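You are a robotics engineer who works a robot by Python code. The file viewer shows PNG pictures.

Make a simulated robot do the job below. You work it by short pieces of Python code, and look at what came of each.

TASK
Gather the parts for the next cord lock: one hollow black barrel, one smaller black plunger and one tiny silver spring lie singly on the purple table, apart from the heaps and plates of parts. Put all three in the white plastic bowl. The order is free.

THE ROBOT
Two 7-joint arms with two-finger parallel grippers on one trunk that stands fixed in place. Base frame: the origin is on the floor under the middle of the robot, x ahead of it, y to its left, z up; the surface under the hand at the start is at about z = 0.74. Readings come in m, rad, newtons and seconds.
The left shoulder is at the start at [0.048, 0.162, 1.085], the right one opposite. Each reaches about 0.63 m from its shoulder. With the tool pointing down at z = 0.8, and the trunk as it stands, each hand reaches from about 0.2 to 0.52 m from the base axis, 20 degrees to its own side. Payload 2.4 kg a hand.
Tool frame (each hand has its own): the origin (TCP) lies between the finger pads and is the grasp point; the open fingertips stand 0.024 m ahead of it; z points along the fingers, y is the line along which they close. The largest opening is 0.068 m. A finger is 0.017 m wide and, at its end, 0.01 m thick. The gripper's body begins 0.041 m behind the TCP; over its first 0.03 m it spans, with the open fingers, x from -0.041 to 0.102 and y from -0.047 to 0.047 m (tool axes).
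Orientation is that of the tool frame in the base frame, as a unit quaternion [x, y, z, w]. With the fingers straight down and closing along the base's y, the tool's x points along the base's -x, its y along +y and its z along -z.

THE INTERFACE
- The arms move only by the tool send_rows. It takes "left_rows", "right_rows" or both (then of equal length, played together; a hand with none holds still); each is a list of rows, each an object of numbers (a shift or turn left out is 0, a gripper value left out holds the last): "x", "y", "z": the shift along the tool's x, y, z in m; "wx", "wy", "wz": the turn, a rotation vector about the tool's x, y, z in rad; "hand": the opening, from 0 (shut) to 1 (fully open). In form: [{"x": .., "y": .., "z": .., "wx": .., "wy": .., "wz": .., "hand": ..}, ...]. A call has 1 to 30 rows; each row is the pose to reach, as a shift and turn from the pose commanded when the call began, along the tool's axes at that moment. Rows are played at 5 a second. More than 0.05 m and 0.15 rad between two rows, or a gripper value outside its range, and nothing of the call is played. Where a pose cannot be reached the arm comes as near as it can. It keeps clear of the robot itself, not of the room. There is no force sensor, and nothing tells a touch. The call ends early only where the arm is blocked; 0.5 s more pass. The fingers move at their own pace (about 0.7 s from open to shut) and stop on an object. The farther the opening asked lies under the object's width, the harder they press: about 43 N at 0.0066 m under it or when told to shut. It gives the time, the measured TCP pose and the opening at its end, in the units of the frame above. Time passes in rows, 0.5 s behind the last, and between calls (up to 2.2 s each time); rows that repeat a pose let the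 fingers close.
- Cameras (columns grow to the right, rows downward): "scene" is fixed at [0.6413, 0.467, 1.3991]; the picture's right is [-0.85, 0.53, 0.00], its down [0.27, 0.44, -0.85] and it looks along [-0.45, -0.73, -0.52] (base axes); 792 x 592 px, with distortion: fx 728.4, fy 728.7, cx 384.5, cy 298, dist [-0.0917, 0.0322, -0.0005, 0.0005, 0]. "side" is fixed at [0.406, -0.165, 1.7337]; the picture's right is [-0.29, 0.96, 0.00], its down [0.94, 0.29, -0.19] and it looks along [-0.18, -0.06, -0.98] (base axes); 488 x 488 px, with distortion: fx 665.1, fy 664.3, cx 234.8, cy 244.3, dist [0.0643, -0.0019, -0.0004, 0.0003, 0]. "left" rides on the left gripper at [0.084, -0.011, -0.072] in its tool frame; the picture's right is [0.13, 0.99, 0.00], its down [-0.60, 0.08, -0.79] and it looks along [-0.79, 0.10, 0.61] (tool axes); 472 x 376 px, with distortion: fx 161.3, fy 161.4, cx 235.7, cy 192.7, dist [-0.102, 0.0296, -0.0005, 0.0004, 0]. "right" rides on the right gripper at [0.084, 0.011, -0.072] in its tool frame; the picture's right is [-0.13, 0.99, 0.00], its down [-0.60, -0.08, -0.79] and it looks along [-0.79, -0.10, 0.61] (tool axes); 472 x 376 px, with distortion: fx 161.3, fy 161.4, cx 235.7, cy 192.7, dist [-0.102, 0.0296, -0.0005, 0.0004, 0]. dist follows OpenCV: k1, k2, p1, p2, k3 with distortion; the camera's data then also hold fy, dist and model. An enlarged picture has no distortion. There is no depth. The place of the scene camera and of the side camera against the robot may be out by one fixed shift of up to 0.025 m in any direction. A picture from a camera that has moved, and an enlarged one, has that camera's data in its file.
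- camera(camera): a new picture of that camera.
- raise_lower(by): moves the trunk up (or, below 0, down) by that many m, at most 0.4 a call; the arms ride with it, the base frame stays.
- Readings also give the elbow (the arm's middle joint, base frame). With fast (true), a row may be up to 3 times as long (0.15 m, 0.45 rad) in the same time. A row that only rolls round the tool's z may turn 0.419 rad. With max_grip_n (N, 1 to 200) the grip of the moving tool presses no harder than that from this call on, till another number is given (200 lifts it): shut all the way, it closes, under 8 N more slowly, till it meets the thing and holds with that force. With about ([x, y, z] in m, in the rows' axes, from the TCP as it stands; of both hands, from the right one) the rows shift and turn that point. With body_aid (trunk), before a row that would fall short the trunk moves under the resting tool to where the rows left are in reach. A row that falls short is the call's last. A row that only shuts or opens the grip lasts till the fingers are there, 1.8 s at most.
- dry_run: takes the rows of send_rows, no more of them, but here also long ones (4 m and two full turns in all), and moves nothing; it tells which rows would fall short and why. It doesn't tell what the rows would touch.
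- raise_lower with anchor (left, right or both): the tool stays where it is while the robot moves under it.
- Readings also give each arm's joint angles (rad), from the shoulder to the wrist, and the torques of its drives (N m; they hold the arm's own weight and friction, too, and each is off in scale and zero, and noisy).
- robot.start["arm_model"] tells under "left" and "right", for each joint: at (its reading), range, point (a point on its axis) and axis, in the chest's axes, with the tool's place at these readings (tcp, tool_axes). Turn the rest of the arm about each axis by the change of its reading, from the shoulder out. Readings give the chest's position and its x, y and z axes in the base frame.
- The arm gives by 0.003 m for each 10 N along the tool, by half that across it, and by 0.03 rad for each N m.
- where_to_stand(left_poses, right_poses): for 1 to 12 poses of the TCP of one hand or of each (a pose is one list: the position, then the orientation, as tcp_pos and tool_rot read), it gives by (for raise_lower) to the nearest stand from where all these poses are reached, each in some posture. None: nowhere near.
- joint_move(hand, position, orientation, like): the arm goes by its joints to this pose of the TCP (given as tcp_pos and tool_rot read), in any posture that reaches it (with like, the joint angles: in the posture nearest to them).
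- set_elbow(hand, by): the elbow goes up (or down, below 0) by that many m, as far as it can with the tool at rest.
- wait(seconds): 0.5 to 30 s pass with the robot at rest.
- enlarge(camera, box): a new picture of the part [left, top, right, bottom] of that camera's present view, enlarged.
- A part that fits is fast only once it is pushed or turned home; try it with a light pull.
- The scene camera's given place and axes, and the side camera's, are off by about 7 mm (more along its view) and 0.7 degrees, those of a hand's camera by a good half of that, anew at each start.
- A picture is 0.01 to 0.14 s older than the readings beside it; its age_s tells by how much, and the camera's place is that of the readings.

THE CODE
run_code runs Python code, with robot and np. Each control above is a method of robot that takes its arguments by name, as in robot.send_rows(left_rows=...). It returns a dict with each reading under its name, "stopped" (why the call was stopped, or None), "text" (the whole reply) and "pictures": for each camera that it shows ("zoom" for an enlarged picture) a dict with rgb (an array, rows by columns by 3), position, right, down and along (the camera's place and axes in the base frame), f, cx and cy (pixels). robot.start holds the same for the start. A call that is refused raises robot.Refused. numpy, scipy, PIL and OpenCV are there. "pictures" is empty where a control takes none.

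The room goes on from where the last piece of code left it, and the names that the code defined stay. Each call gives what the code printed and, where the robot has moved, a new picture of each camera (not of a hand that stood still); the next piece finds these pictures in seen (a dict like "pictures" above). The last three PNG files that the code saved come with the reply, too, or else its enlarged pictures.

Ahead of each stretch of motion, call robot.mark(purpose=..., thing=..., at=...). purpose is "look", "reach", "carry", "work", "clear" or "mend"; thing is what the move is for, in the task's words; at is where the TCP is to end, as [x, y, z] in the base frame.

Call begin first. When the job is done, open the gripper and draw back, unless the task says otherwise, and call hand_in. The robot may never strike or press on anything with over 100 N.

Request:
begin()

```text
The code runs in /workdir/runs/start0.
t: 0.0
left_tcp_pos: [0.3214, 0.2319, 1.1014]
left_tool_rot: [0.001, 1.0, 0.001, 0.0]
left_width: 0.0682
left_joint angles: [-0.192, 2.306, 0.618, 1.756, 2.288, -1.611, 0.546]
left_joint torques: [5.05, 3.8, 3.45, -2.0, -0.03, -0.03, 0.04]
left_elbow: [0.1221, 0.3288, 1.2409]
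right_tcp_pos: [0.2544, -0.3074, 1.0389]
right_tool_rot: [-0.001, 1.0, 0.0, -0.001]
right_width: 0.0683
right_joint angles: [0.431, 1.815, 0.065, 2.091, 1.97, -1.778, 0.529]
right_joint torques: [3.19, 6.06, 2.45, -1.05, 0.02, -0.06, 0.01]
right_elbow: [0.0551, -0.3906, 1.1503]
trunk travel left (down, up): [-0.3, 0.55]
chest position: [0.0312, -0.0004, 1.0873]
chest axes: [[0.9931, 0.0001, -0.1177], [0.0, 1.0, 0.0006], [0.1177, -0.0006, 0.9931]]
at 0 s; pictures: scene, right, left, side
```

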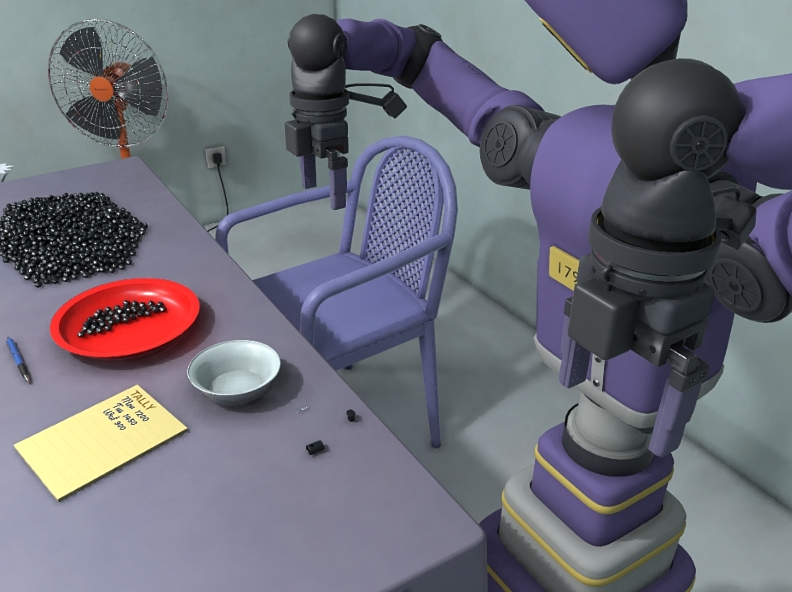

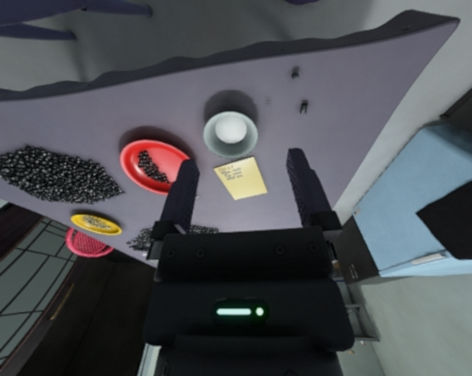

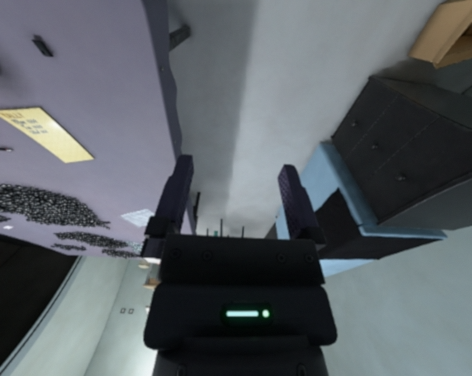

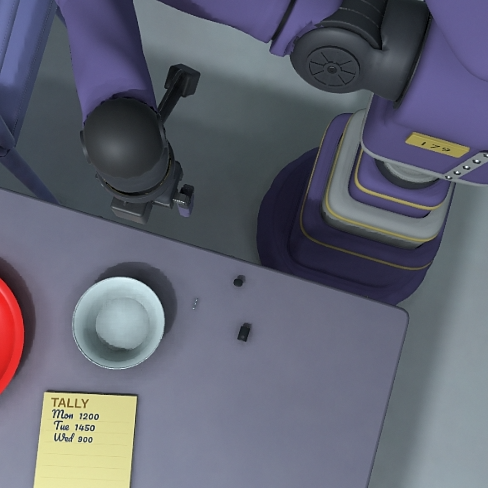

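```python
from PIL import Image
import cv2
print(robot.start.keys())
for k,v in robot.start['pictures'].items():
    print(k,{a:b for a,b in v.items() if a!='rgb'})
print(robot.start['arm_model'])
zs=robot.enlarge(camera='scene',box=[270,380,390,470])
zd=robot.enlarge(camera='side',box=[175,260,275,360])
zr=robot.enlarge(camera='right',box=[245,50,325,130])
for z in (zs,zd,zr):
    print(z['text']); print({a:b for a,b in z['pictures']['zoom'].items() if a!='rgb'}, z['pictures']['zoom']['rgb'].shape)
```

```text
dict_keys(['stopped', 'text', 't', 'left_tcp_pos', 'left_tool_rot', 'left_width', 'left_joint angles', 'left_joint torques', 'left_elbow', 'right_tcp_pos', 'right_tool_rot', 'right_width', 'right_joint angles', 'right_joint torques', 'right_elbow', 'trunk travel left (down, up)', 'chest position', 'chest axes', 'pictures', 'arm_model'])
scene {'position': array([0.6413, 0.467 , 1.3991]), 'right': array([-0.8496,  0.5274,  0.    ]), 'down': array([ 0.2739,  0.4413, -0.8545]), 'along': array([-0.4507, -0.726 , -0.5194]), 'f': 728.4, 'cx': 384.5, 'cy': 298.0, 'fy': 728.7, 'dist': array([-0.0917,  0.0322, -0.0005,  0.0005,  0.    ]), 'model': 'radial', 'age_s': 0.106}
right {'position': array([ 0.169 , -0.2957,  1.1096]), 'right': array([ 0.126 ,  0.992 , -0.0015]), 'down': array([ 0.6053, -0.0756,  0.7924]), 'along': array([ 0.786 , -0.1008, -0.61  ]), 'f': 161.3, 'cx': 235.7, 'cy': 192.7, 'fy': 161.4, 'dist': array([-0.102 ,  0.0296, -0.0005,  0.0004,  0.    ]), 'model': 'radial', 'age_s': 0.119}
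left {'position': array([0.2387, 0.2197, 1.1738]), 'right': array([-1.296e-01,  9.915e-01,  5.000e-04]), 'down': array([0.6051, 0.0786, 0.7922]), 'along': array([ 0.7855,  0.1029, -0.6102]), 'f': 161.3, 'cx': 235.7, 'cy': 192.7, 'fy': 161.4, 'dist': array([-0.102 ,  0.0296, -0.0005,  0.0004,  0.    ]), 'model': 'radial', 'age_s': 0.103}
side {'position': array([ 0.406 , -0.165 ,  1.7337]), 'right': array([-0.2935,  0.956 ,  0.    ]), 'down': array([ 0.9383,  0.288 , -0.1912]), 'along': array([-0.1828, -0.0561, -0.9815]), 'f': 665.1, 'cx': 234.8, 'cy': 244.3, 'fy': 664.3, 'dist': array([ 0.0643, -0.0019, -0.0004,  0.0003,  0.    ]), 'model': 'radial', 'age_s': 0.113}
{'left': {'at': [-0.19234, 2.30558, 0.61802, 1.75667, 2.28865, -1.61111, 0.54664], 'range': [[-1.15192, 2.96706], [-0.40143, 2.56563], [-2.56563, 2.56563], [0.03491, 2.51327], [-2.86234, 2.86234], [-2.00713, 2.00713], [-3.00197, 3.00197]], 'point': [[0.0161, 0.1018, -0.0001], [0.0161, 0.1629, -0.0001], [0.0251, 0.2162, 0.0471], [0.0693, 0.3303, 0.1644], [0.1363, 0.3109, 0.1927], [0.2629, 0.233, 0.2142], [0.2695, 0.233, 0.1596]], 'axis': [[-0.0001, -1.0, 0.0006], [0.9822, -0.0002, -0.1877], [-0.1259, -0.7424, -0.6581], [0.4556, 0.546, -0.7031], [-0.8428, 0.5188, -0.1433], [-0.5155, -0.8546, -0.0621], [-0.1206, 0.0006, 0.9927]], 'slides': [False, False, False, False, False, False, False], 'tcp': [0.2829, 0.2329, 0.0495], 'tool_axes': [[-0.9927, -0.0007, -0.1206], [-0.0006, 1.0, -0.0007], [0.1206, -0.0006, -0.9927]]}, 'right': {'at': [0.4304, 1.81479, 0.06493, 2.09125, 1.97065, -1.77779, 0.52971], 'range': [[-1.15192, 2.96706], [-0.40143, 2.56563], [-2.56563, 2.56563], [0.03491, 2.51327], [-2.86234, 2.86234], [-2.00713, 2.00713], [-3.00197, 3.00197]], 'point': [[0.0161, -0.1004, 0.0001], [0.0161, -0.1616, 0.0001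], [0.0088, -0.2312, 0.0159], [0.0148, -0.3932, 0.0651], [0.0814, -0.38, 0.0978], [0.2035, -0.3055, 0.1435], [0.2101, -0.3056, 0.0889]], 'axis': [[-0.0001, -1.0, 0.0006], [-0.9073, -0.0002, -0.4204], [-0.1016, -0.9702, 0.2198], [-0.4659, 0.2416, 0.8512], [0.8131, 0.4963, 0.3042], [0.5028, -0.8621, 0.0625], [0.1199, -0.0021, -0.9928]], 'slides': [False, False, False, False, False, False, False], 'tcp': [0.2234, -0.3059, -0.0213], 'tool_axes': [[-0.9928, -0.0016, -0.1199], [-0.0014, 1.0, -0.0023], [0.1199, -0.0021, -0.9928]]}}
6.44 times; it has an f, cx and cy of its own
{'position': array([0.6413, 0.467 , 1.3991]), 'right': array([-0.8496,  0.5274,  0.    ]), 'down': array([ 0.2739,  0.4413, -0.8545]), 'along': array([-0.4507, -0.726 , -0.5194]), 'f': 4692.3, 'cx': 749.9, 'cy': -528.6, 'age_s': 0.106} (588, 792, 3)
4.88 times; it has an f, cx and cy of its own
{'position': array([ 0.406 , -0.165 ,  1.7337]), 'right': array([-0.2935,  0.956 ,  0.    ]), 'down': array([ 0.9383,  0.288 , -0.1912]), 'along': array([-0.1828, -0.0561, -0.9815]), 'f': 3247.0, 'cx': 291.8, 'cy': -76.8, 'age_s': 0.113} (488, 488, 3)
4.12 times; it has an f, cx and cy of its own
{'position': array([ 0.169 , -0.2957,  1.1096]), 'right': array([ 0.126 ,  0.992 , -0.0015]), 'down': array([ 0.6053, -0.0756,  0.7924]), 'along': array([ 0.786 , -0.1008, -0.61  ]), 'f': 664.1, 'cx': 16.6, 'cy': 638.1, 'age_s': 0.119} (376, 472, 3)
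at 0 s; pictures: 002_zoom.png, 003_zoom.png, 004_zoom.png
```

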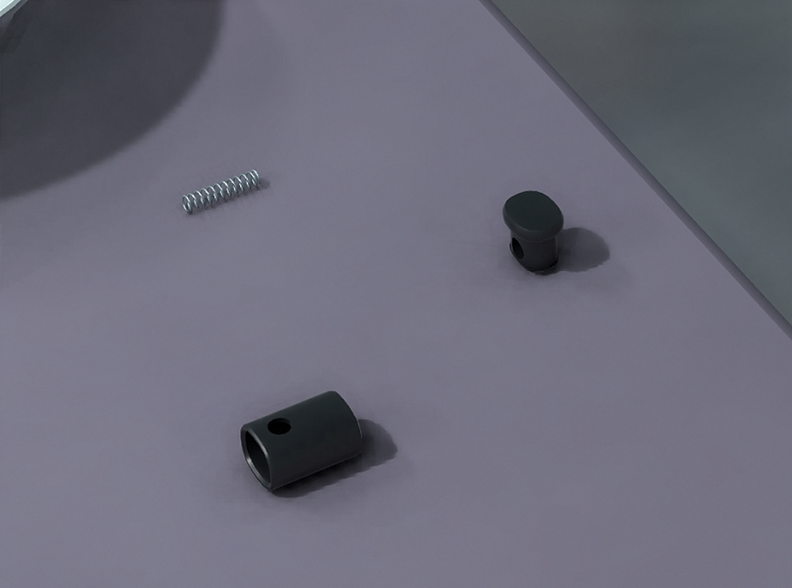

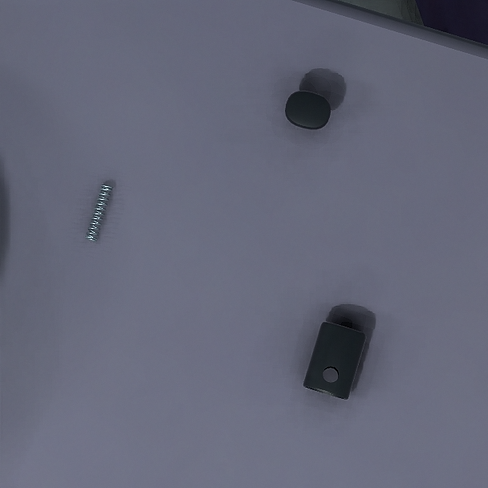

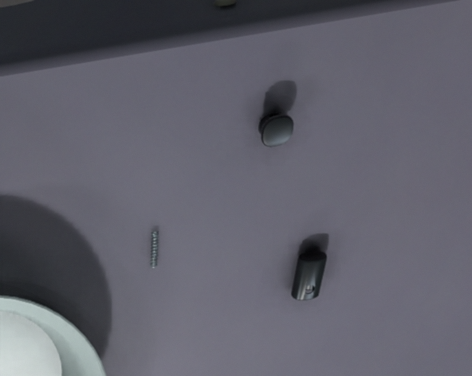

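```python
from scipy.spatial.transform import Rotation as R
def ray(c,u,v):
    if 'dist' in c and c['dist'] is not None:
        K=np.array([[c['f'],0,c['cx']],[0,c.get('fy',c['f']),c['cy']],[0,0,1]])
        x,y=cv2.undistortPointsIter(np.array([[[u,v]]],float),K,np.array(c['dist'],float),None,None,(3,100,1e-9))[0,0]
    else:
        x,y=(u-c['cx'])/c['f'],(v-c['cy'])/c['f']
    d=x*c['right']+y*c['down']+c['along']
    return np.array(c['position'],float),d/np.linalg.norm(d)
def onz(c,u,v,z):
    p,d=ray(c,u,v); return p+d*(z-p[2])/d[2]
def tri(rs):
    A=np.zeros((3,3));b=np.zeros(3)
    for p,d in rs:
        M=np.eye(3)-np.outer(d,d);A+=M;b+=M@p
    x=np.linalg.solve(A,b)
    return x,[float(np.linalg.norm(np.cross(x-p,d))) for p,d in rs]
def proj(c,P):
    q=np.array(P)-c['position']; x=q@c['right']/(q@c['along']); y=q@c['down']/(q@c['along'])
    if 'dist' in c:
        k1,k2,p1,p2,k3=c['dist']; r2=x*x+y*y; s=1+k1*r2+k2*r2*r2
        x,y=x*s+2*p1*x*y+p2*(r2+2*x*x), y*s+p1*(r2+2*y*y)+2*p2*x*y
    return np.array([c['cx']+c['f']*x,c['cy']+c.get('fy',c['f'])*y])
np.set_printoptions(precision=4,suppress=True)
S,D,H=[z['pictures']['zoom'] for z in (zs,zd,zr)]
pts={'spring_near':((258,180),(107.5,185),(155.5,230)),'spring_far':((186,204),(91,241),(154,268)),
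'plunger_top':((533,211),(308,110),(277,130)),'barrel_hole':((279,426),(331,375),(310,289))}
for k,(a,b,c) in pts.items():
    print(k,'SD',tri([ray(S,*a),ray(D,*b)]),'all',tri([ray(S,*a),ray(D,*b),ray(H,*c)]))
    print('   z=.745',onz(S,*a,.745),onz(D,*b,.745),onz(H,*c,.745))
P=robot.start['pictures']
print('bowl',tri([ray(P['scene'],234,367),ray(P['side'],118.5,322.5)]), tri([ray(P['scene'],234,367),ray(P['side'],118.5,322.5),ray(P['right'],230.5,134)]))
zb=robot.enlarge(camera='scene',box=[170,320,310,425])
zb2=robot.enlarge(camera='side',box=[60,265,180,385])
zl=robot.enlarge(camera='left',box=[0,0,100,80])
```

```text
spring_near SD (array([ 0.3177, -0.2518,  0.7465]), [0.0013693200227922384, 0.0013693200227923648]) all (array([ 0.3169, -0.2489,  0.7479]), [0.003267815537920457, 0.002280702666754106, 0.004557038733973312])
   z=.745 [ 0.3182 -0.2539  0.745 ] [ 0.3163 -0.2514  0.745 ] [ 0.3153 -0.2448  0.745 ]
spring_far SD (array([ 0.3353, -0.2512,  0.7481]), [0.0010912326351774646, 0.0010912326351775947]) all (array([ 0.3344, -0.2487,  0.7489]), [0.002871013243021496, 0.0019599686904566505, 0.004158016362626874])
   z=.745 [ 0.3349 -0.2549  0.745 ] [ 0.334 -0.251  0.745] [ 0.3335 -0.2449  0.745 ]
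plunger_top SD (array([ 0.2792, -0.1997,  0.7582]), [0.0013340359309865447, 0.0013340359309864623]) all (array([ 0.2784, -0.1982,  0.7589]), [0.002738189072734856, 0.0010181953042137917, 0.0030422062234655104])
   z=.745 [ 0.273  -0.2138  0.745 ] [ 0.2762 -0.1996  0.745 ] [ 0.2805 -0.192   0.745 ]
barrel_hole SD (array([ 0.3534, -0.1699,  0.7579]), [0.0015122754261700005, 0.0015122754261701278]) all (array([ 0.3519, -0.1687,  0.7572]), [0.0035102488159292626, 0.0006949071887947057, 0.003989743656309728])
   z=.745 [ 0.3491 -0.1832  0.745 ] [ 0.3513 -0.1694  0.745 ] [ 0.3548 -0.1618  0.745 ]
bowl (array([ 0.3867, -0.344 ,  0.7849]), [0.0009636915581783718, 0.0009636915581782683]) (array([ 0.3831, -0.342 ,  0.779 ]), [0.007240385004530671, 0.003701216825752484, 0.010619029707964439])
at 0 s; pictures: 005_zoom.png, 006_zoom.png, 007_zoom.png
```

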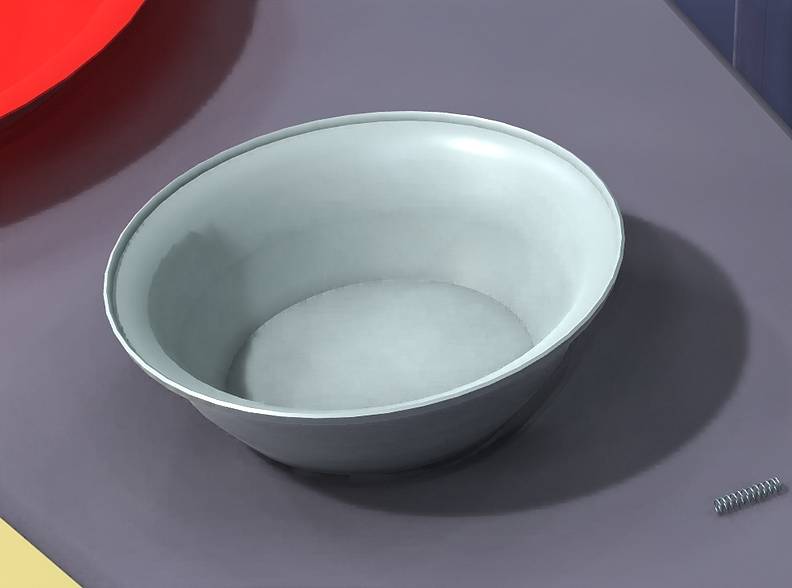

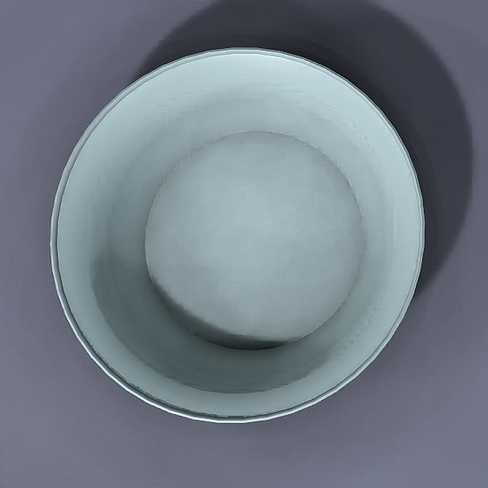

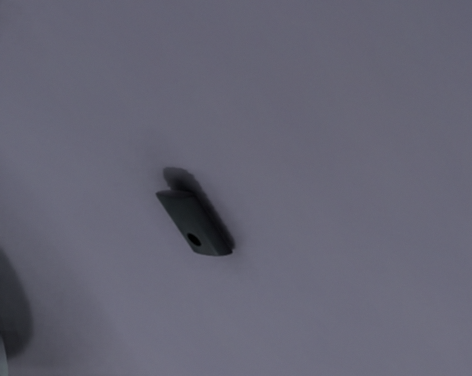

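```python
f1=robot.enlarge(camera='right',box=[150,140,230,204])
f2=robot.enlarge(camera='right',box=[265,135,345,199])
f3=robot.enlarge(camera='scene',box=[270,110,400,220])
st=robot.start
def Tof(r,h='right'):
    return np.array(r[h+'_tcp_pos']),R.from_quat(r[h+'_tool_rot'])
p0,R0=Tof(st)
for z in (f1,f2):
    c=z['pictures']['zoom']; print(c['f'],c['cx'],c['cy'],c['rgb'].shape)
    for sy in (-1,1):
        for x in (-.0085,.0085):
            for y in (.0341,.0441):
                print((x,sy*y),proj(c,p0+R0.apply([x,sy*y,.024])))
c=st['pictures']['right']
print(R0.inv().apply(c['position']-p0),R0.inv().apply(c['right']),R0.inv().apply(c['down']),R0.inv().apply(c['along']))
```

```text
912.8 503.9 309.7 (376, 472, 3)
(-0.0085, -0.0341) [279.8058 210.9056]
(-0.0085, -0.0441) [215.5139 216.7513]
(0.0085, -0.0341) [239.2287 123.8972]
(0.0085, -0.0441) [168.3273 131.0935]
(-0.0085, 0.0341) [745.4386 168.5681]
(-0.0085, 0.0441) [817.9765 161.9727]
(0.0085, 0.0341) [756.19    71.4268]
(0.0085, 0.0441) [837.2754  63.1968]
885.2 -161.6 336.7 (376, 472, 3)
(-0.0085, -0.0341) [-378.9184  240.8928]
(-0.0085, -0.0441) [-441.2663  246.5618]
(0.0085, -0.0341) [-418.2685  156.5152]
(0.0085, -0.0441) [-487.0261  163.494 ]
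(-0.0085, 0.0341) [ 72.6353 199.8355]
(-0.0085, 0.0441) [142.9799 193.4394]
(0.0085, 0.0341) [ 83.0616 105.6313]
(0.0085, 0.0441) [161.6952  97.6502]
[ 0.0855  0.0119 -0.0705] [-0.128   0.9917  0.0012] [-0.6036 -0.0768 -0.7936] [-0.787  -0.1024  0.6084]
at 0 s; pictures: 008_zoom.png, 009_zoom.png, 010_zoom.png
```

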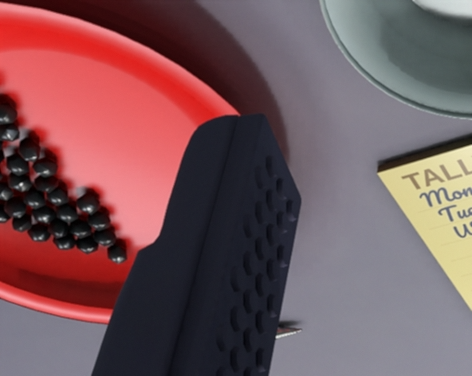

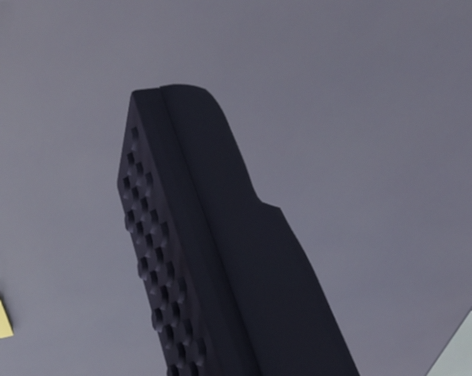

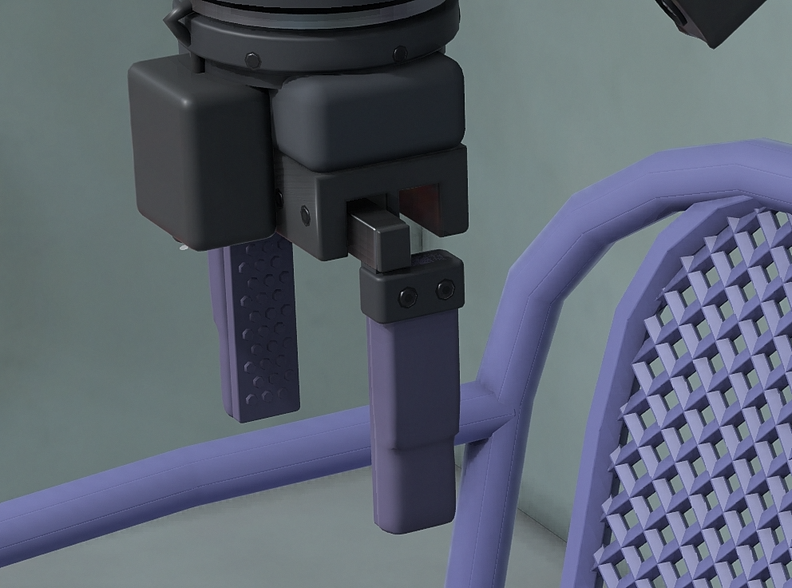

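```python
n1=robot.enlarge(camera='right',box=[203,146,283,210])
n2=robot.enlarge(camera='scene',box=[5,370,200,510])
n3=robot.enlarge(camera='side',box=[35,370,145,480])
```

```text
at 0 s; pictures: 011_zoom.png, 012_zoom.png, 013_zoom.png
```

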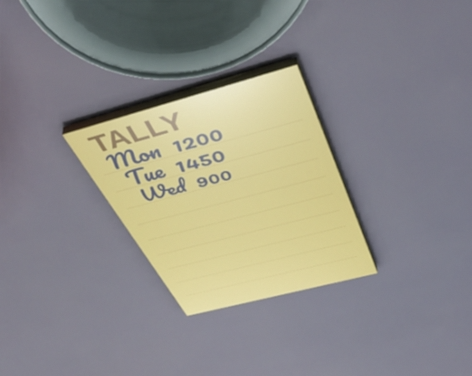

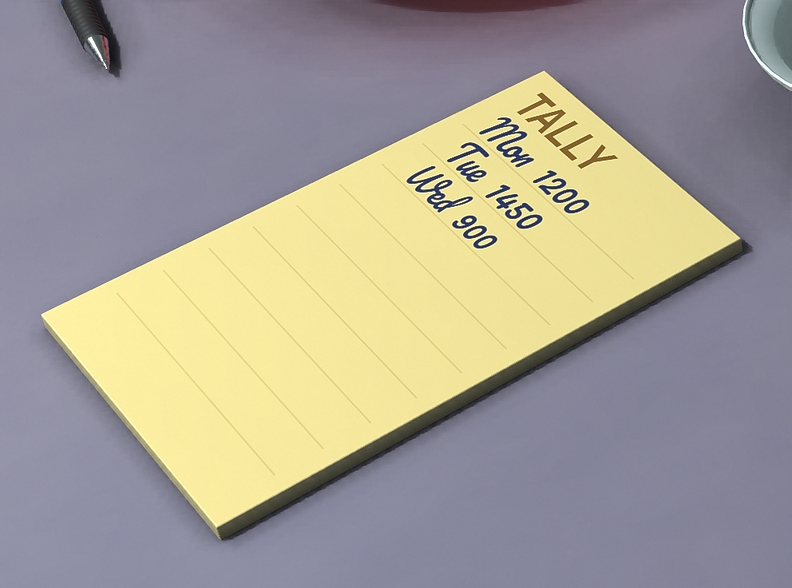

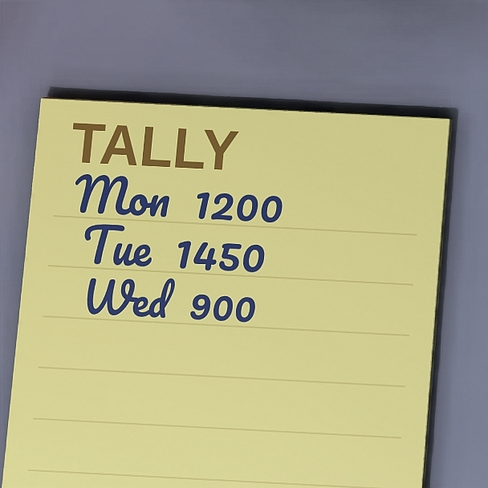

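```python
g1=robot.enlarge(camera='scene',box=[540,330,730,470])
g2=robot.enlarge(camera='side',box=[110,150,210,250])
g3=robot.enlarge(camera='right',box=[250,58,326,118])
```

```text
at 0 s; pictures: 014_zoom.png, 015_zoom.png, 016_zoom.png
```

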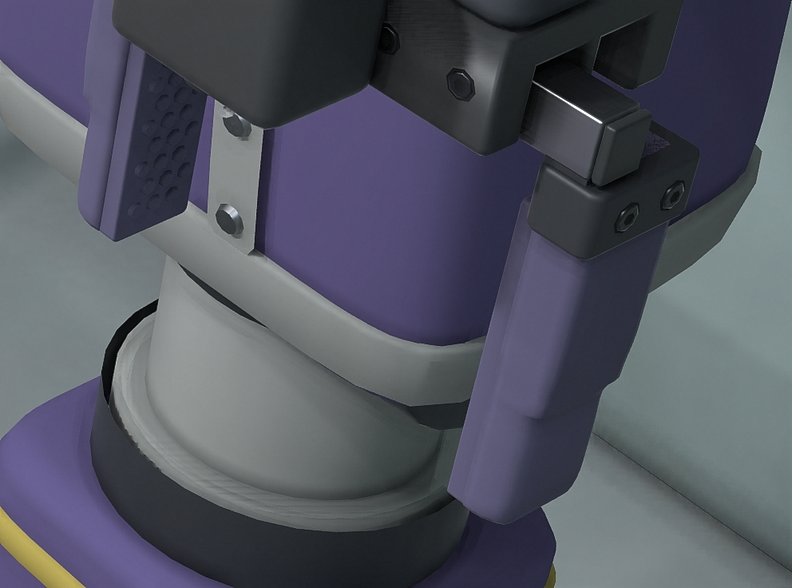

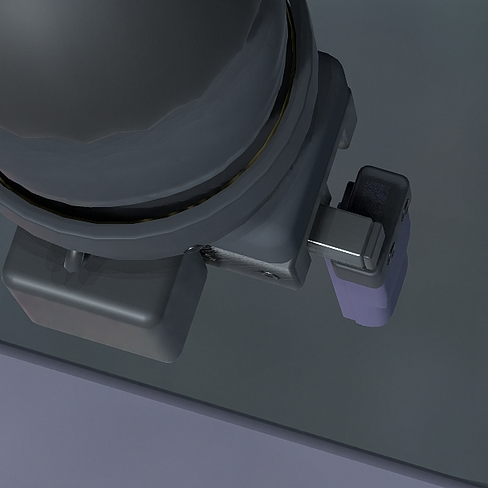

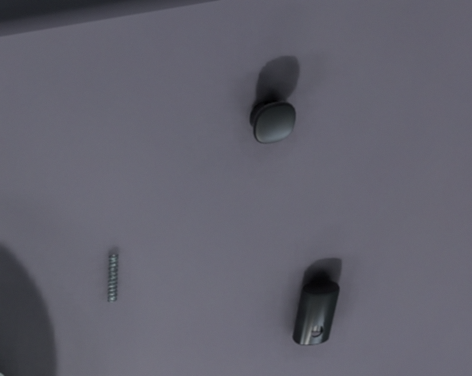

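```python
from scipy.optimize import least_squares
def Z(r): return r['pictures']['zoom']
def Rc(c): 
    M=np.array([c['right'],c['down'],c['along']]).T
    return R.from_matrix(M)
OBS=[]  # (cam, pic, poseid, point, u, v, sigma)
POSE={'r0':Tof(st,'right'),'l0':Tof(st,'left')}
WID={'r0':.0683,'l0':.0682}
def add(cam,pic,pid,d,s=1.5):
    for k,(u,v) in d.items(): OBS.append((cam,pic,pid,k,u,v,s))
add('scene',S,None,{'sn':(258,180),'sf':(186,204),'pt':(533,211),'bh':(279,426)},2)
add('side',D,None,{'sn':(107.5,185),'sf':(91,241),'pt':(308,109),'bh':(331,375)},2)
add('right',Z(g3),'r0',{'sn':(113,255),'sf':(112,300),'pt':(275,123),'bh':(317,330)},2)
add('right',Z(n1),'r0',{'n1':(63,135),'n2':(297,65),'n3':(377,273),'n4':(188,316)})
add('scene',Z(n2),None,{'n1':(545,71),'n2':(741,238),'n3':(219,528),'n4':(42,315)})
add('side',Z(n3),None,{'n1':(41,98),'n2':(449,119)})
# finger inner corners: ('F',poseid,sx,sy)
add('right',Z(f1),'r0',{('F','r0',1,-1):(264,114),('F','r0',-1,-1):(301,199)})
add('right',Z(f2),'r0',{('F','r0',1,1):(133,91),('F','r0',-1,1):(117,183)})
add('scene',Z(f3),None,{('F','r0',-1,-1):(241,422),('F','r0',1,-1):(299,410),('F','r0',-1,1):(374,523)},2)
add('scene',Z(g1),None,{('F','l0',-1,-1):(116,241),('F','l0',1,-1):(186,212),('F','l0',-1,1):(447,491)},3)
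MOUNT_P=np.array([0.084,0.011,-0.072]); 
MOUNT_R=R0.inv()*Rc(st['pictures']['right'])
INIT={'sn':[.317,-.25,.746],'sf':[.335,-.25,.746],'pt':[.279,-.2,.758],'bh':[.352,-.169,.757],'n1':[.5,-.41,.75],'n2':[.48,-.28,.75],'n3':[.65,-.26,.75],'n4':[.68,-.39,.75]}
def BA(verbose=True,posesig=0.0007):
    names=sorted({o[3] for o in OBS if isinstance(o[3],str)})
    pids=sorted(POSE)
    def unpack(x):
        i=0; cams={}
        for c in ('scene','side','right'): cams[c]=x[i:i+6]; i+=6
        sh=x[i:i+3]; i+=3
        g=x[i:i+2]; i+=2
        pp={}
        for p in pids: pp[p]=x[i:i+6]; i+=6
        pt={}
        for n in names: pt[n]=x[i:i+3]; i+=3
        return cams,sh,g,pp,pt
    def tool(pid,pp):
        p,r=POSE[pid]; return p+pp[pid][:3], r*R.from_rotvec(pp[pid][3:])
    def campose(cam,pic,pid,cams,sh,pp):
        d=cams[cam]
        if cam=='right':
            p,r=tool(pid,pp); cp=p+r.apply(MOUNT_P); cr=r*MOUNT_R
        else: cp=pic['position']+sh; cr=Rc(pic)
        return cp+cr.apply(d[:3]), cr*R.from_rotvec(d[3:])
    def res(x,show=False):
        cams,sh,g,pp,pt=unpack(x); out=[]
        for cam,pic,pid,k,u,v,s in OBS:
            if isinstance(k,str): X=pt[k]
            else:
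                p,r=tool(k[1],pp); X=p+r.apply([k[2]*(.0085+g[1]),k[3]*(WID[k[1]]/2+g[0]),.024])
            cp,cr=campose(cam,pic,pid,cams,sh,pp)
            q=cr.inv().apply(X-cp)
            e=np.array([pic['cx']+pic['f']*q[0]/q[2]-u,pic['cy']+pic['f']*q[1]/q[2]-v])
            if show: print(cam,pid,k,e.round(1))
            out+=list(e/s)
        for c in cams:
            sp,sr=((.005,.008) if c!='right' else (.003,.005))
            out+=list(cams[c][:3]/sp)+list(cams[c][3:]/sr)
        out+=list(sh/.012)+[g[0]/.001,g[1]/.0004]
        for p in pids: out+=list(pp[p][:3]/posesig)+list(pp[p][3:]/.002)
        return np.array(out)
    x0=np.concatenate([np.zeros(23+6*len(pids))]+[np.array(INIT[n],float) for n in names])
    sol=least_squares(res,x0,x_scale=1e-3)
    cams,sh,g,pp,pt=unpack(sol.x)
    sd=np.sqrt(np.diag(np.linalg.inv(sol.jac.T@sol.jac))); sds=unpack(sd)
    if verbose:
        if verbose>1: res(sol.x,True)
        print('cost',sol.cost,'cams',cams,'sh',sh,'g',g,'pp',pp)
        for n in names: print(n,pt[n],sds[4][n])
    def cam_fix(cam,pic,pose=None):
        d=cams[cam]
        if cam=='right':
            p,r=pose; cp=p+r.apply(MOUNT_P); cr=r*MOUNT_R
        else: cp=pic['position']+sh; cr=Rc(pic)
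        cp=cp+cr.apply(d[:3]); M=(cr*R.from_rotvec(d[3:])).as_matrix()
        o=dict(pic); o.update(position=cp,right=M[:,0],down=M[:,1],along=M[:,2]); return o
    return dict(cams=cams,sh=sh,g=g,pp=pp,pt=pt,fix=cam_fix)
B=BA(2)
```

```text
scene None sn [-0.2 -0.4]
scene None sf [-0.3  0.3]
scene None pt [ 0.5 -0.1]
scene None bh [0.7 0.2]
side None sn [0.1 1. ]
side None sf [ 0.1 -1.1]
side None pt [-0.   0.4]
side None bh [-0.3 -0.1]
right r0 sn [-0.1 -1.1]
right r0 sf [0.4 0.6]
right r0 pt [-0.4  0.2]
right r0 bh [-0.3  1. ]
right r0 n1 [-0.3 -0.1]
right r0 n2 [ 0.2 -0.2]
right r0 n3 [ 0.3 -0.6]
right r0 n4 [-0.1  0.3]
scene None n1 [-0.4 -0.1]
scene None n2 [ 0.1 -0.1]
scene None n3 [-0.2 -0.2]
scene None n4 [0.1 0.1]
side None n1 [ 0.3 -0.1]
side None n2 [-0.2  0.1]
right r0 ('F', 'r0', 1, -1) [-0.2 -0.4]
right r0 ('F', 'r0', -1, -1) [ 0.2 -0.3]
right r0 ('F', 'r0', 1, 1) [-0.7 -0.2]
right r0 ('F', 'r0', -1, 1) [0.7 0.8]
scene None ('F', 'r0', -1, -1) [-0.8  0.8]
scene None ('F', 'r0', 1, -1) [-0.3 -0.6]
scene None ('F', 'r0', -1, 1) [ 1.1 -0.1]
scene None ('F', 'l0', -1, -1) [0.1 1.4]
scene None ('F', 'l0', 1, -1) [ 0.  -0.4]
scene None ('F', 'l0', -1, 1) [-0.6 -0.9]
cost 6.354162630022793 cams {'scene': array([ 0.0002, -0.0016,  0.0015,  0.002 , -0.0003, -0.0031]), 'side': array([ 0.0004,  0.002 ,  0.0032, -0.0035,  0.0035,  0.0018]), 'right': array([-0.0037, -0.0009,  0.0022, -0.0004, -0.003 ,  0.0025])} sh [-0.0011 -0.0052 -0.017 ] g [ 0.0009 -0.0004] pp {'l0': array([-0.0001,  0.0002,  0.    ,  0.0001,  0.    ,  0.    ]), 'r0': array([ 0.0001, -0.0001,  0.    ,  0.0002, -0.0001,  0.0006])}
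bh [ 0.3551 -0.1698  0.7507] [0.0015 0.0014 0.0016]
n1 [ 0.5095 -0.4154  0.7456] [0.0017 0.0021 0.0021]
n2 [ 0.478  -0.2894  0.7456] [0.0017 0.0017 0.0019]
n3 [ 0.6529 -0.2461  0.7452] [0.0022 0.0022 0.0024]
n4 [ 0.6844 -0.3718  0.7459] [0.0022 0.0026 0.0026]
pt [ 0.2819 -0.199   0.7515] [0.0014 0.0013 0.0016]
sf [ 0.3371 -0.25    0.741 ] [0.0015 0.0014 0.0017]
sn [ 0.3202 -0.2502  0.7402] [0.0015 0.0014 0.0017]
at 0 s; pictures: none, as the robot has not moved
```

```python
Dc=B['fix']('side',D)
a=onz(Dc,343,324,.747); b=onz(Dc,327,395,.747); print('barrel',(a+b)/2,np.degrees(np.arctan2(*(b-a)[[1,0]])),np.linalg.norm(b-a))
a=onz(Dc,322,321,.745); b=onz(Dc,304,386,.745); print(np.degrees(np.arctan2(*(b-a)[[1,0]])))
a=onz(Dc,365,335,.745); b=onz(Dc,348,399,.745); print(np.degrees(np.arctan2(*(b-a)[[1,0]])))
Bs=B['fix']('scene',Z(zb)); Bd=B['fix']('side',Z(zb2))
print('rim',tri([ray(Bs,364,262),ray(Bd,238,235)]))
print('floor',tri([ray(Bs,381,362),ray(Bd,253,240)]))
print('rim r',np.linalg.norm(onz(Bd,51,235,.779)-onz(Bd,425,235,.779))/2,'floor r',np.linalg.norm(onz(Bd,145,240,.742)-onz(Bd,362,240,.742))/2)
DOWN=R.from_quat([0,1,0,0])
def ori(yaw): return R.from_euler('z',yaw,degrees=True)*DOWN
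CMD={'p':p0.copy(),'r':R0,'h':1.0}
def mkrows(ps,rs,hs):
    rows=[]
    for p,r,h in zip(ps,rs,hs):
        d=CMD['r'].inv().apply(np.array(p)-CMD['p']); w=(CMD['r'].inv()*r).as_rotvec()
        rows.append(dict(x=float(d[0]),y=float(d[1]),z=float(d[2]),wx=float(w[0]),wy=float(w[1]),wz=float(w[2]),hand=float(np.clip(h,0,1))))
    return rows
def bez(ctrl,t):
    c=[np.array(x,float) for x in ctrl]
    while len(c)>1: c=[(1-t)*a+t*b for a,b in zip(c[:-1],c[1:])]
    return c[0]
def path(ctrl,r1,h1,n,hwin=(0,1)):
    ctrl=[CMD['p']]+list(ctrl)
    ts=np.linspace(0,1,400); Q=np.array([bez(ctrl,t) for t in ts]); L=np.r_[0,np.cumsum(np.linalg.norm(np.diff(Q,axis=0),axis=1))]
    u=np.arange(1,n+1)/n; s=0.5-0.5*np.cos(np.pi*u)
    ps=[bez(ctrl,np.interp(x*L[-1],L,ts)) for x in s]
    w=(CMD['r'].inv()*r1).as_rotvec(); rs=[CMD['r']*R.from_rotvec(w*x) for x in s]
    hs=[CMD['h']+(h1-CMD['h'])*np.clip((x-hwin[0])/(hwin[1]-hwin[0]),0,1) for x in u]
    return ps,rs,hs
LOG=[]
def play(ps,rs,hs,**kw):
    r=robot.send_rows(right_rows=mkrows(ps,rs,hs),**kw)
    CMD.update(p=np.array(ps[-1],float),r=rs[-1],h=hs[-1])
    p,q=Tof(r)
    print('stopped',r['stopped'],'t',r['t'],'cmd',CMD['p'],'read',p,'diff',p-CMD['p'],'rot',(CMD['r'].inv()*q).as_rotvec(),'w',r['right_width'])
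    if 'right' in r['pictures']:
        c=r['pictures']['right']; print(' cam in tool',q.inv().apply(c['position']-p), (MOUNT_R.inv()*q.inv()*Rc(c)).as_rotvec())
    LOG.append((dict(CMD),r))
    return r
pl=path([[.34,-.18,.92],[.350,-.170,.86],[.350,-.170,.80]],ori(2),.5,12)
print(np.array(pl[0]))
print(robot.dry_run(right_rows=mkrows(*pl))['text'])
print(robot.dry_run(right_rows=mkrows([[.35,-.17,.80],[.35,-.17,.763],[.35,-.2,.83],[.388,-.345,.83],[.388,-.345,.772],[.388,-.345,.83],[.282,-.2,.82],[.282,-.2,.763],[.329,-.25,.762]],[ori(0)]*9,[.5]*9))['text'])
```

```text
barrel [ 0.3502 -0.1699  0.747 ] 4.001738268542704 0.021360759047066576
1.2809421474257936
1.7411080971899322
rim (array([ 0.3883, -0.3414,  0.7773]), [6.941448449965097e-05, 6.941448449959303e-05])
floor (array([ 0.3875, -0.3415,  0.7452]), [0.00021991687067949363, 0.00021991687067956213])
rim r 0.06415676746485331 floor r 0.038686894470961616
[[ 0.2567 -0.304   1.0357]
 [ 0.2633 -0.2942  1.0263]
 [ 0.2738 -0.2787  1.0111]
 [ 0.2871 -0.259   0.9906]
 [ 0.3022 -0.2369  0.9656]
 [ 0.3174 -0.2149  0.937 ]
 [ 0.3311 -0.1953  0.9059]
 [ 0.3415 -0.181   0.8739]
 [ 0.3474 -0.1732  0.8441]
 [ 0.3495 -0.1705  0.8203]
 [ 0.35   -0.17    0.8052]
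 [ 0.35   -0.17    0.8   ]]
every row is in reach
right hand would fall short: row 2, 5 (row 2: joint 1, 2 at its end (1 is at the shoulder); short by 0.029 m and 0.0 rad; another posture of the arm reaches the last pose; with body_aid the robot looks for a place from which the rows are in reach)
at 0 s; pictures: scene, side
```

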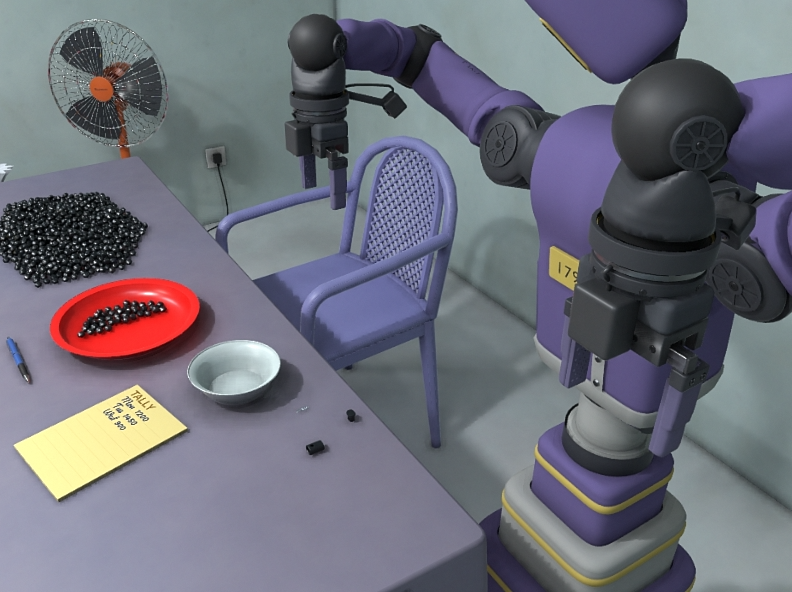

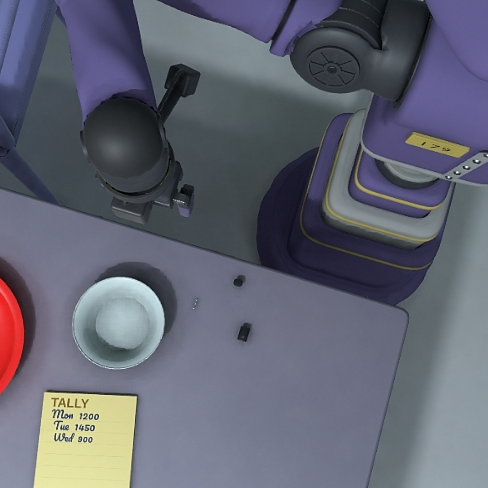

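```python
q=list(ori(0).as_quat())
poses=[[.35,-.17,.80],[.35,-.17,.762],[.388,-.342,.83],[.388,-.342,.772],[.282,-.2,.82],[.282,-.2,.762],[.329,-.25,.761]]
print(robot.where_to_stand(right_poses=[p+q for p in poses])['text'])
AM=st['arm_model']['right']
CP=np.array(st['chest position']); CA=np.array(st['chest axes']).T
def fk(qs,cp=CP,ca=CA):
    Rm=R.identity(); t=np.zeros(3); pts=[]
    for i in range(7):
        a=np.array(AM['axis'][i]); a=a/np.linalg.norm(a); pnt=np.array(AM['point'][i])
        pts.append(cp+ca@(Rm.apply(pnt)+t))
        r=R.from_rotvec(a*(qs[i]-AM['at'][i]))
        t=t+Rm.apply(pnt-r.apply(pnt)); Rm=Rm*r
    return cp+ca@(Rm.apply(AM['tcp'])+t), R.from_matrix(ca@Rm.as_matrix()@np.array(AM['tool_axes']).T), np.array(pts)
print(fk(st['right_joint angles']), fk(st['right_joint angles'])[1].as_quat())
lo,hi=np.array(AM['range']).T
def ik(p,r,q0,dz=0,w=0.003):
    def f(x):
        a,b,_=fk(x,CP+[0,0,dz]); return np.r_[a-p,0.3*(r.inv()*b).as_rotvec(),w*(x-q0)]
    s=least_squares(f,np.clip(q0,lo+1e-3,hi-1e-3),bounds=(lo,hi)); return s.x,np.linalg.norm(s.fun[:6])
for dz in (0,-.05,-.1,-.15):
    qq=np.array(st['right_joint angles']); print('dz',dz)
    for p in poses:
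        qq,e=ik(np.array(p),ori(0),qq,dz); print(p,qq.round(2),round(e,4),fk(qq,CP+[0,0,dz])[2][3])
```

```text
by: -0.1
(array([ 0.2506, -0.3064,  1.0399]), Rotation.from_matrix(array([[-1.    , -0.0019,  0.0031],
                            [-0.0019,  1.    , -0.0023],
                            [-0.0031, -0.0023, -1.    ]])), array([[ 0.0472, -0.1008,  1.0854],
       [ 0.0472, -0.162 ,  1.0854],
       [ 0.0418, -0.2316,  1.1019],
       [ 0.0535, -0.3936,  1.15  ],
       [ 0.1235, -0.3805,  1.1747],
       [ 0.2501, -0.306 ,  1.2059],
       [ 0.2503, -0.3061,  1.1509]])) [-0.001   1.     -0.0011  0.0015]
dz 0
[0.35, -0.17, 0.8] [ 0.74  0.72 -0.78  1.81  0.93 -1.76  0.75] 0.0001 [ 0.1751 -0.305   0.9403]
[0.35, -0.17, 0.762] [ 0.69  0.69 -0.82  1.71  0.87 -1.64  0.71] 0.0 [ 0.169  -0.2991  0.9297]
[0.388, -0.342, 0.83] [ 0.87  0.95 -0.64  1.32  1.09 -1.65  0.13] 0.0001 [ 0.1658 -0.3481  0.9896]
[0.388, -0.342, 0.772] [ 0.8   0.87 -0.68  1.17  1.04 -1.49  0.07] 0.0 [ 0.168  -0.3349  0.9697]
[0.282, -0.2, 0.82] [ 0.54  1.   -0.67  2.19  1.05 -1.73  0.88] 0.0001 [ 0.1241 -0.355   0.9641]
[0.282, -0.2, 0.762] [ 0.45  0.95 -0.75  2.04  0.9  -1.56  0.81] 0.0 [ 0.1152 -0.3459  0.946 ]
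[0.329, -0.25, 0.761] [ 0.55  0.95 -0.71  1.75  0.99 -1.51  0.55] 0.0 [ 0.1303 -0.346   0.9546]
dz -0.05
[0.35, -0.17, 0.8] [-0.94  2.54  0.53  1.9   1.85 -0.78  0.95] 0.0001 [ 0.236  -0.2864  1.1175]
[0.35, -0.17, 0.762] [-1.08  2.57  0.53  1.84  1.75 -0.72  1.  ] 0.0 [ 0.2484 -0.2811  1.0916]
[0.388, -0.342, 0.83] [-0.96  2.16  0.59  1.39  1.98 -1.1   0.17] 0.0001 [ 0.1849 -0.3526  1.086 ]
[0.388, -0.342, 0.772] [-1.15  2.22  0.57  1.3   2.03 -0.93  0.14] 0.0 [ 0.2029 -0.3435  1.0613]
[0.282, -0.2, 0.82] [-0.82  2.14  0.57  2.27  1.55 -1.02  1.1 ] 0.0001 [ 0.1733 -0.356   1.1012]
[0.282, -0.2, 0.762] [-1.06  2.21  0.56  2.17  1.36 -0.87  1.2 ] 0.0 [ 0.1984 -0.345   1.0744]
[0.329, -0.25, 0.761] [-1.09  2.16  0.6   1.88  1.58 -0.88  0.79] 0.0001 [ 0.1902 -0.3529  1.067 ]
dz -0.1
[0.35, -0.17, 0.8] [-0.77  2.51  0.54  1.94  1.98 -0.89  0.87] 0.0001 [ 0.2169 -0.2916  1.0962]
[0.35, -0.17, 0.762] [-0.88  2.55  0.51  1.91  1.9  -0.79  0.92] 0.0 [ 0.2323 -0.2846  1.0778]
[0.388, -0.342, 0.83] [-0.76  2.19  0.51  1.4   2.05 -1.21  0.15] 0.0001 [ 0.1759 -0.3501  1.0624]
[0.388, -0.342, 0.772] [-0.95  2.2   0.51  1.38  2.04 -1.04  0.15] 0.0 [ 0.19   -0.3479  1.0392]
[0.282, -0.2, 0.82] [-0.53  2.19  0.46  2.29  1.79 -1.05  1.  ] 0.0001 [ 0.155  -0.3498  1.0902]
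[0.282, -0.2, 0.762] [-0.77  2.24  0.43  2.26  1.57 -0.89  1.12] 0.0 [ 0.1834 -0.3426  1.0672]
[0.329, -0.25, 0.761] [-0.82  2.17  0.46  1.96  1.73 -0.94  0.74] 0.0001 [ 0.1774 -0.3526  1.0532]
dz -0.15
[0.35, -0.17, 0.8] [-0.61  2.5   0.55  1.94  2.12 -1.02  0.79] 0.0001 [ 0.197  -0.2935  1.07  ]
[0.35, -0.17, 0.762] [-0.72  2.53  0.52  1.94  2.03 -0.9   0.84] 0.0 [ 0.2123 -0.2892  1.0556]
[0.388, -0.342, 0.83] [-0.63  2.22  0.48  1.37  2.12 -1.34  0.12] 0.0001 [ 0.1688 -0.3448  1.0338]
[0.388, -0.342, 0.772] [-0.77  2.2   0.46  1.4   2.08 -1.17  0.14] 0.0 [ 0.1788 -0.3478  1.0131]
[0.282, -0.2, 0.82] [-0.31  2.24  0.43  2.26  2.01 -1.14  0.88] 0.0001 [ 0.1331 -0.3426  1.0691]
[0.282, -0.2, 0.762] [-0.51  2.27  0.37  2.29  1.8  -0.95  0.99] 0.0 [ 0.1607 -0.3393  1.0518]
[0.329, -0.25, 0.761] [-0.58  2.2   0.38  1.99  1.89 -1.03  0.66] 0.0 [ 0.1613 -0.3494  1.034 ]
at 0 s; pictures: scene, side
```

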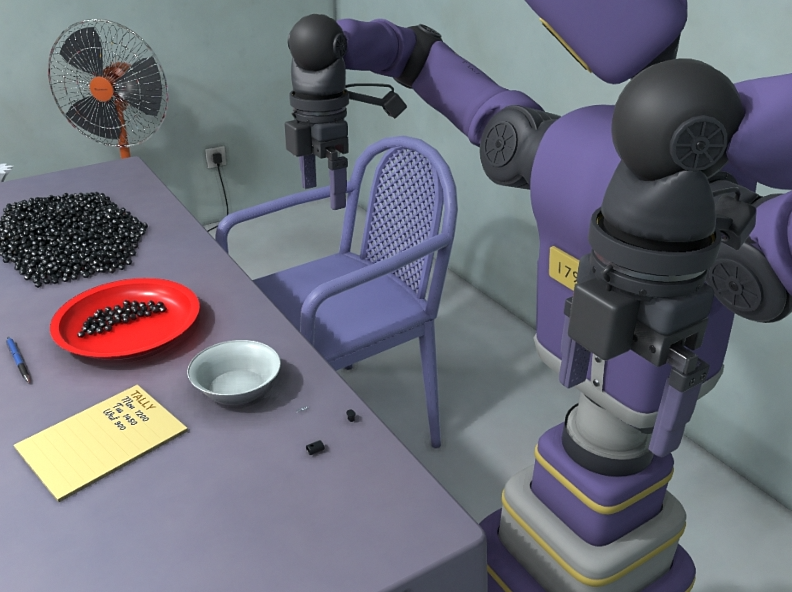

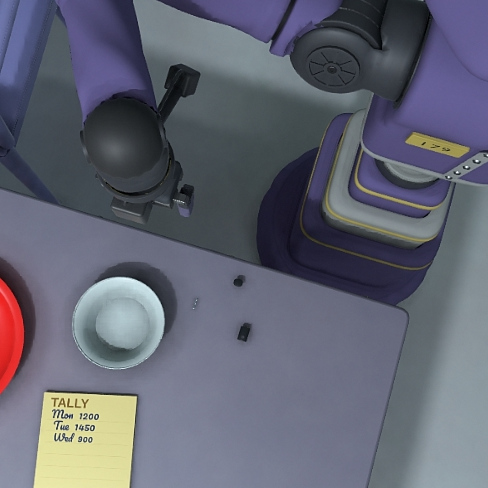

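```python
for p in poses:
    print(p,robot.where_to_stand(right_poses=[p+q])['text'].split('\n')[0])
q0=np.array(st['right_joint angles'])
q1,e=ik(np.array([.35,-.17,.82]),ori(2),np.array([0.74,0.72,-0.78,1.81,0.93,-1.76,0.75])); print(q1,e)
for s in np.linspace(0,1,11):
    a,b,c=fk(q0+(q1-q0)*s); print(round(s,1),a,np.degrees((DOWN.inv()*b).as_rotvec()).round(0),c[3])
```

```text
[0.35, -0.17, 0.8] by: 0.0
[0.35, -0.17, 0.762] by: 0.0
[0.388, -0.342, 0.83] by: -0.1
[0.388, -0.342, 0.772] by: -0.1
[0.282, -0.2, 0.82] by: 0.0
[0.282, -0.2, 0.762] by: 0.0
[0.329, -0.25, 0.761] by: 0.0
[ 0.7773  0.7258 -0.7629  1.851   0.9759 -1.8162  0.7424] 4.3001896341242794e-06
0.0 [ 0.2506 -0.3064  1.0399] [ 0. -0. -0.] [ 0.0535 -0.3936  1.15  ]
0.1 [ 0.2609 -0.3137  1.0156] [-2. -0.  2.] [ 0.0608 -0.399   1.1242]
0.2 [ 0.2713 -0.3161  0.9896] [-3. -0.  4.] [ 0.0699 -0.4011  1.0986]
0.3 [ 0.2819 -0.3134  0.9629] [-4.  0.  6.] [ 0.0807 -0.3999  1.0735]
0.4 [ 0.2926 -0.3056  0.9363] [-5.  1.  6.] [ 0.0928 -0.3954  1.0495]
0.5 [ 0.3033 -0.2929  0.9106] [-5.  2.  7.] [ 0.1062 -0.3878  1.027 ]
0.6 [ 0.3137 -0.2756  0.8867] [-5.  2.  6.] [ 0.1204 -0.377   1.0062]
0.7 [ 0.3238 -0.2541  0.8652] [-4.  2.  5.] [ 0.1352 -0.3633  0.9876]
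0.8 [ 0.3334 -0.229   0.8466] [-3.  2.  3.] [ 0.1503 -0.347   0.9713]
0.9 [ 0.3422 -0.2008  0.8315] [-2.  1.  1.] [ 0.1652 -0.3282  0.9576]
1.0 [ 0.35 -0.17  0.82] [-0. -0. -2.] [ 0.1795 -0.3072  0.9466]
at 0 s; pictures: scene, side
```

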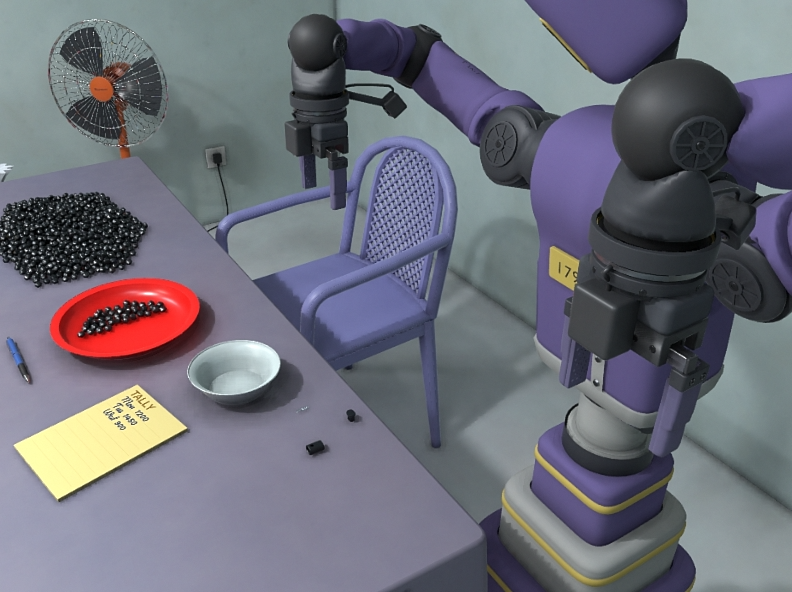

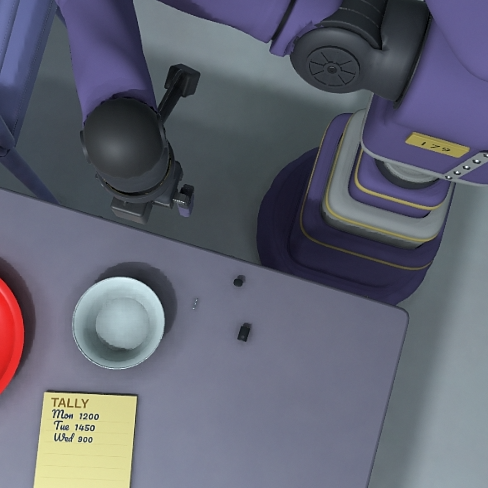

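```python
robot.mark(purpose='reach',thing='hollow black barrel',at=[.350,-.170,.765])
tp=np.array([.350,-.170,.815])
q1,e=ik(tp,ori(2),q1)
r=robot.joint_move(hand='right',position=[float(x) for x in tp],orientation=[float(x) for x in ori(2).as_quat()],like=[float(x) for x in q1])
print(r['text'])
CMD.update(p=tp.copy(),r=ori(2),h=1.0)
r1=r
h1=robot.camera(camera='right'); c=h1['pictures']['right']; p,qq=Tof(r1)
print(' cam in tool',qq.inv().apply(c['position']-p), (MOUNT_R.inv()*qq.inv()*Rc(c)).as_rotvec())
print(robot.dry_run(right_rows=mkrows([[.35,-.17,.763],[.35,-.2,.83],[.388,-.342,.83],[.388,-.342,.772],[.388,-.342,.83],[.282,-.2,.82],[.282,-.2,.763],[.3,-.25,.83],[.388,-.342,.83],[.388,-.342,.772],[.388,-.342,.83],[.329,-.25,.82],[.329,-.25,.761]],[ori(0)]*13,[.5]*13))['text'])
```

```text
t: 2.9
left_tcp_pos: [0.3246, 0.2325, 1.1018]
left_tool_rot: [0.001, 1.0, 0.001, -0.001]
left_width: 0.0682
left_joint angles: [-0.19, 2.304, 0.616, 1.761, 2.288, -1.611, 0.548]
left_joint torques: [4.94, 3.97, 3.36, -2.08, -0.04, -0.02, 0.02]
left_elbow: [0.1243, 0.3294, 1.2414]
right_tcp_pos: [0.3492, -0.1699, 0.8154]
right_tool_rot: [-0.017, 1.0, 0.0, -0.001]
right_width: 0.0683
right_joint angles: [0.747, 0.73, -0.75, 1.869, 0.962, -1.813, 0.745]
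right_joint torques: [6.91, 1.74, 2.19, 2.38, 0.05, -0.13, 0.08]
right_elbow: [0.1741, -0.3067, 0.945]
trunk travel left (down, up): [-0.3, 0.55]
chest position: [0.032, 0.0, 1.0887]
chest axes: [[0.993, 0.0, -0.1179], [0.0, 1.0, -0.0002], [0.1179, 0.0002, 0.993]]
 cam in tool [ 0.085   0.0106 -0.0719] [ 0.0033 -0.0014  0.0017]
every row is in reach
at 3 s; pictures: scene, right, side
```

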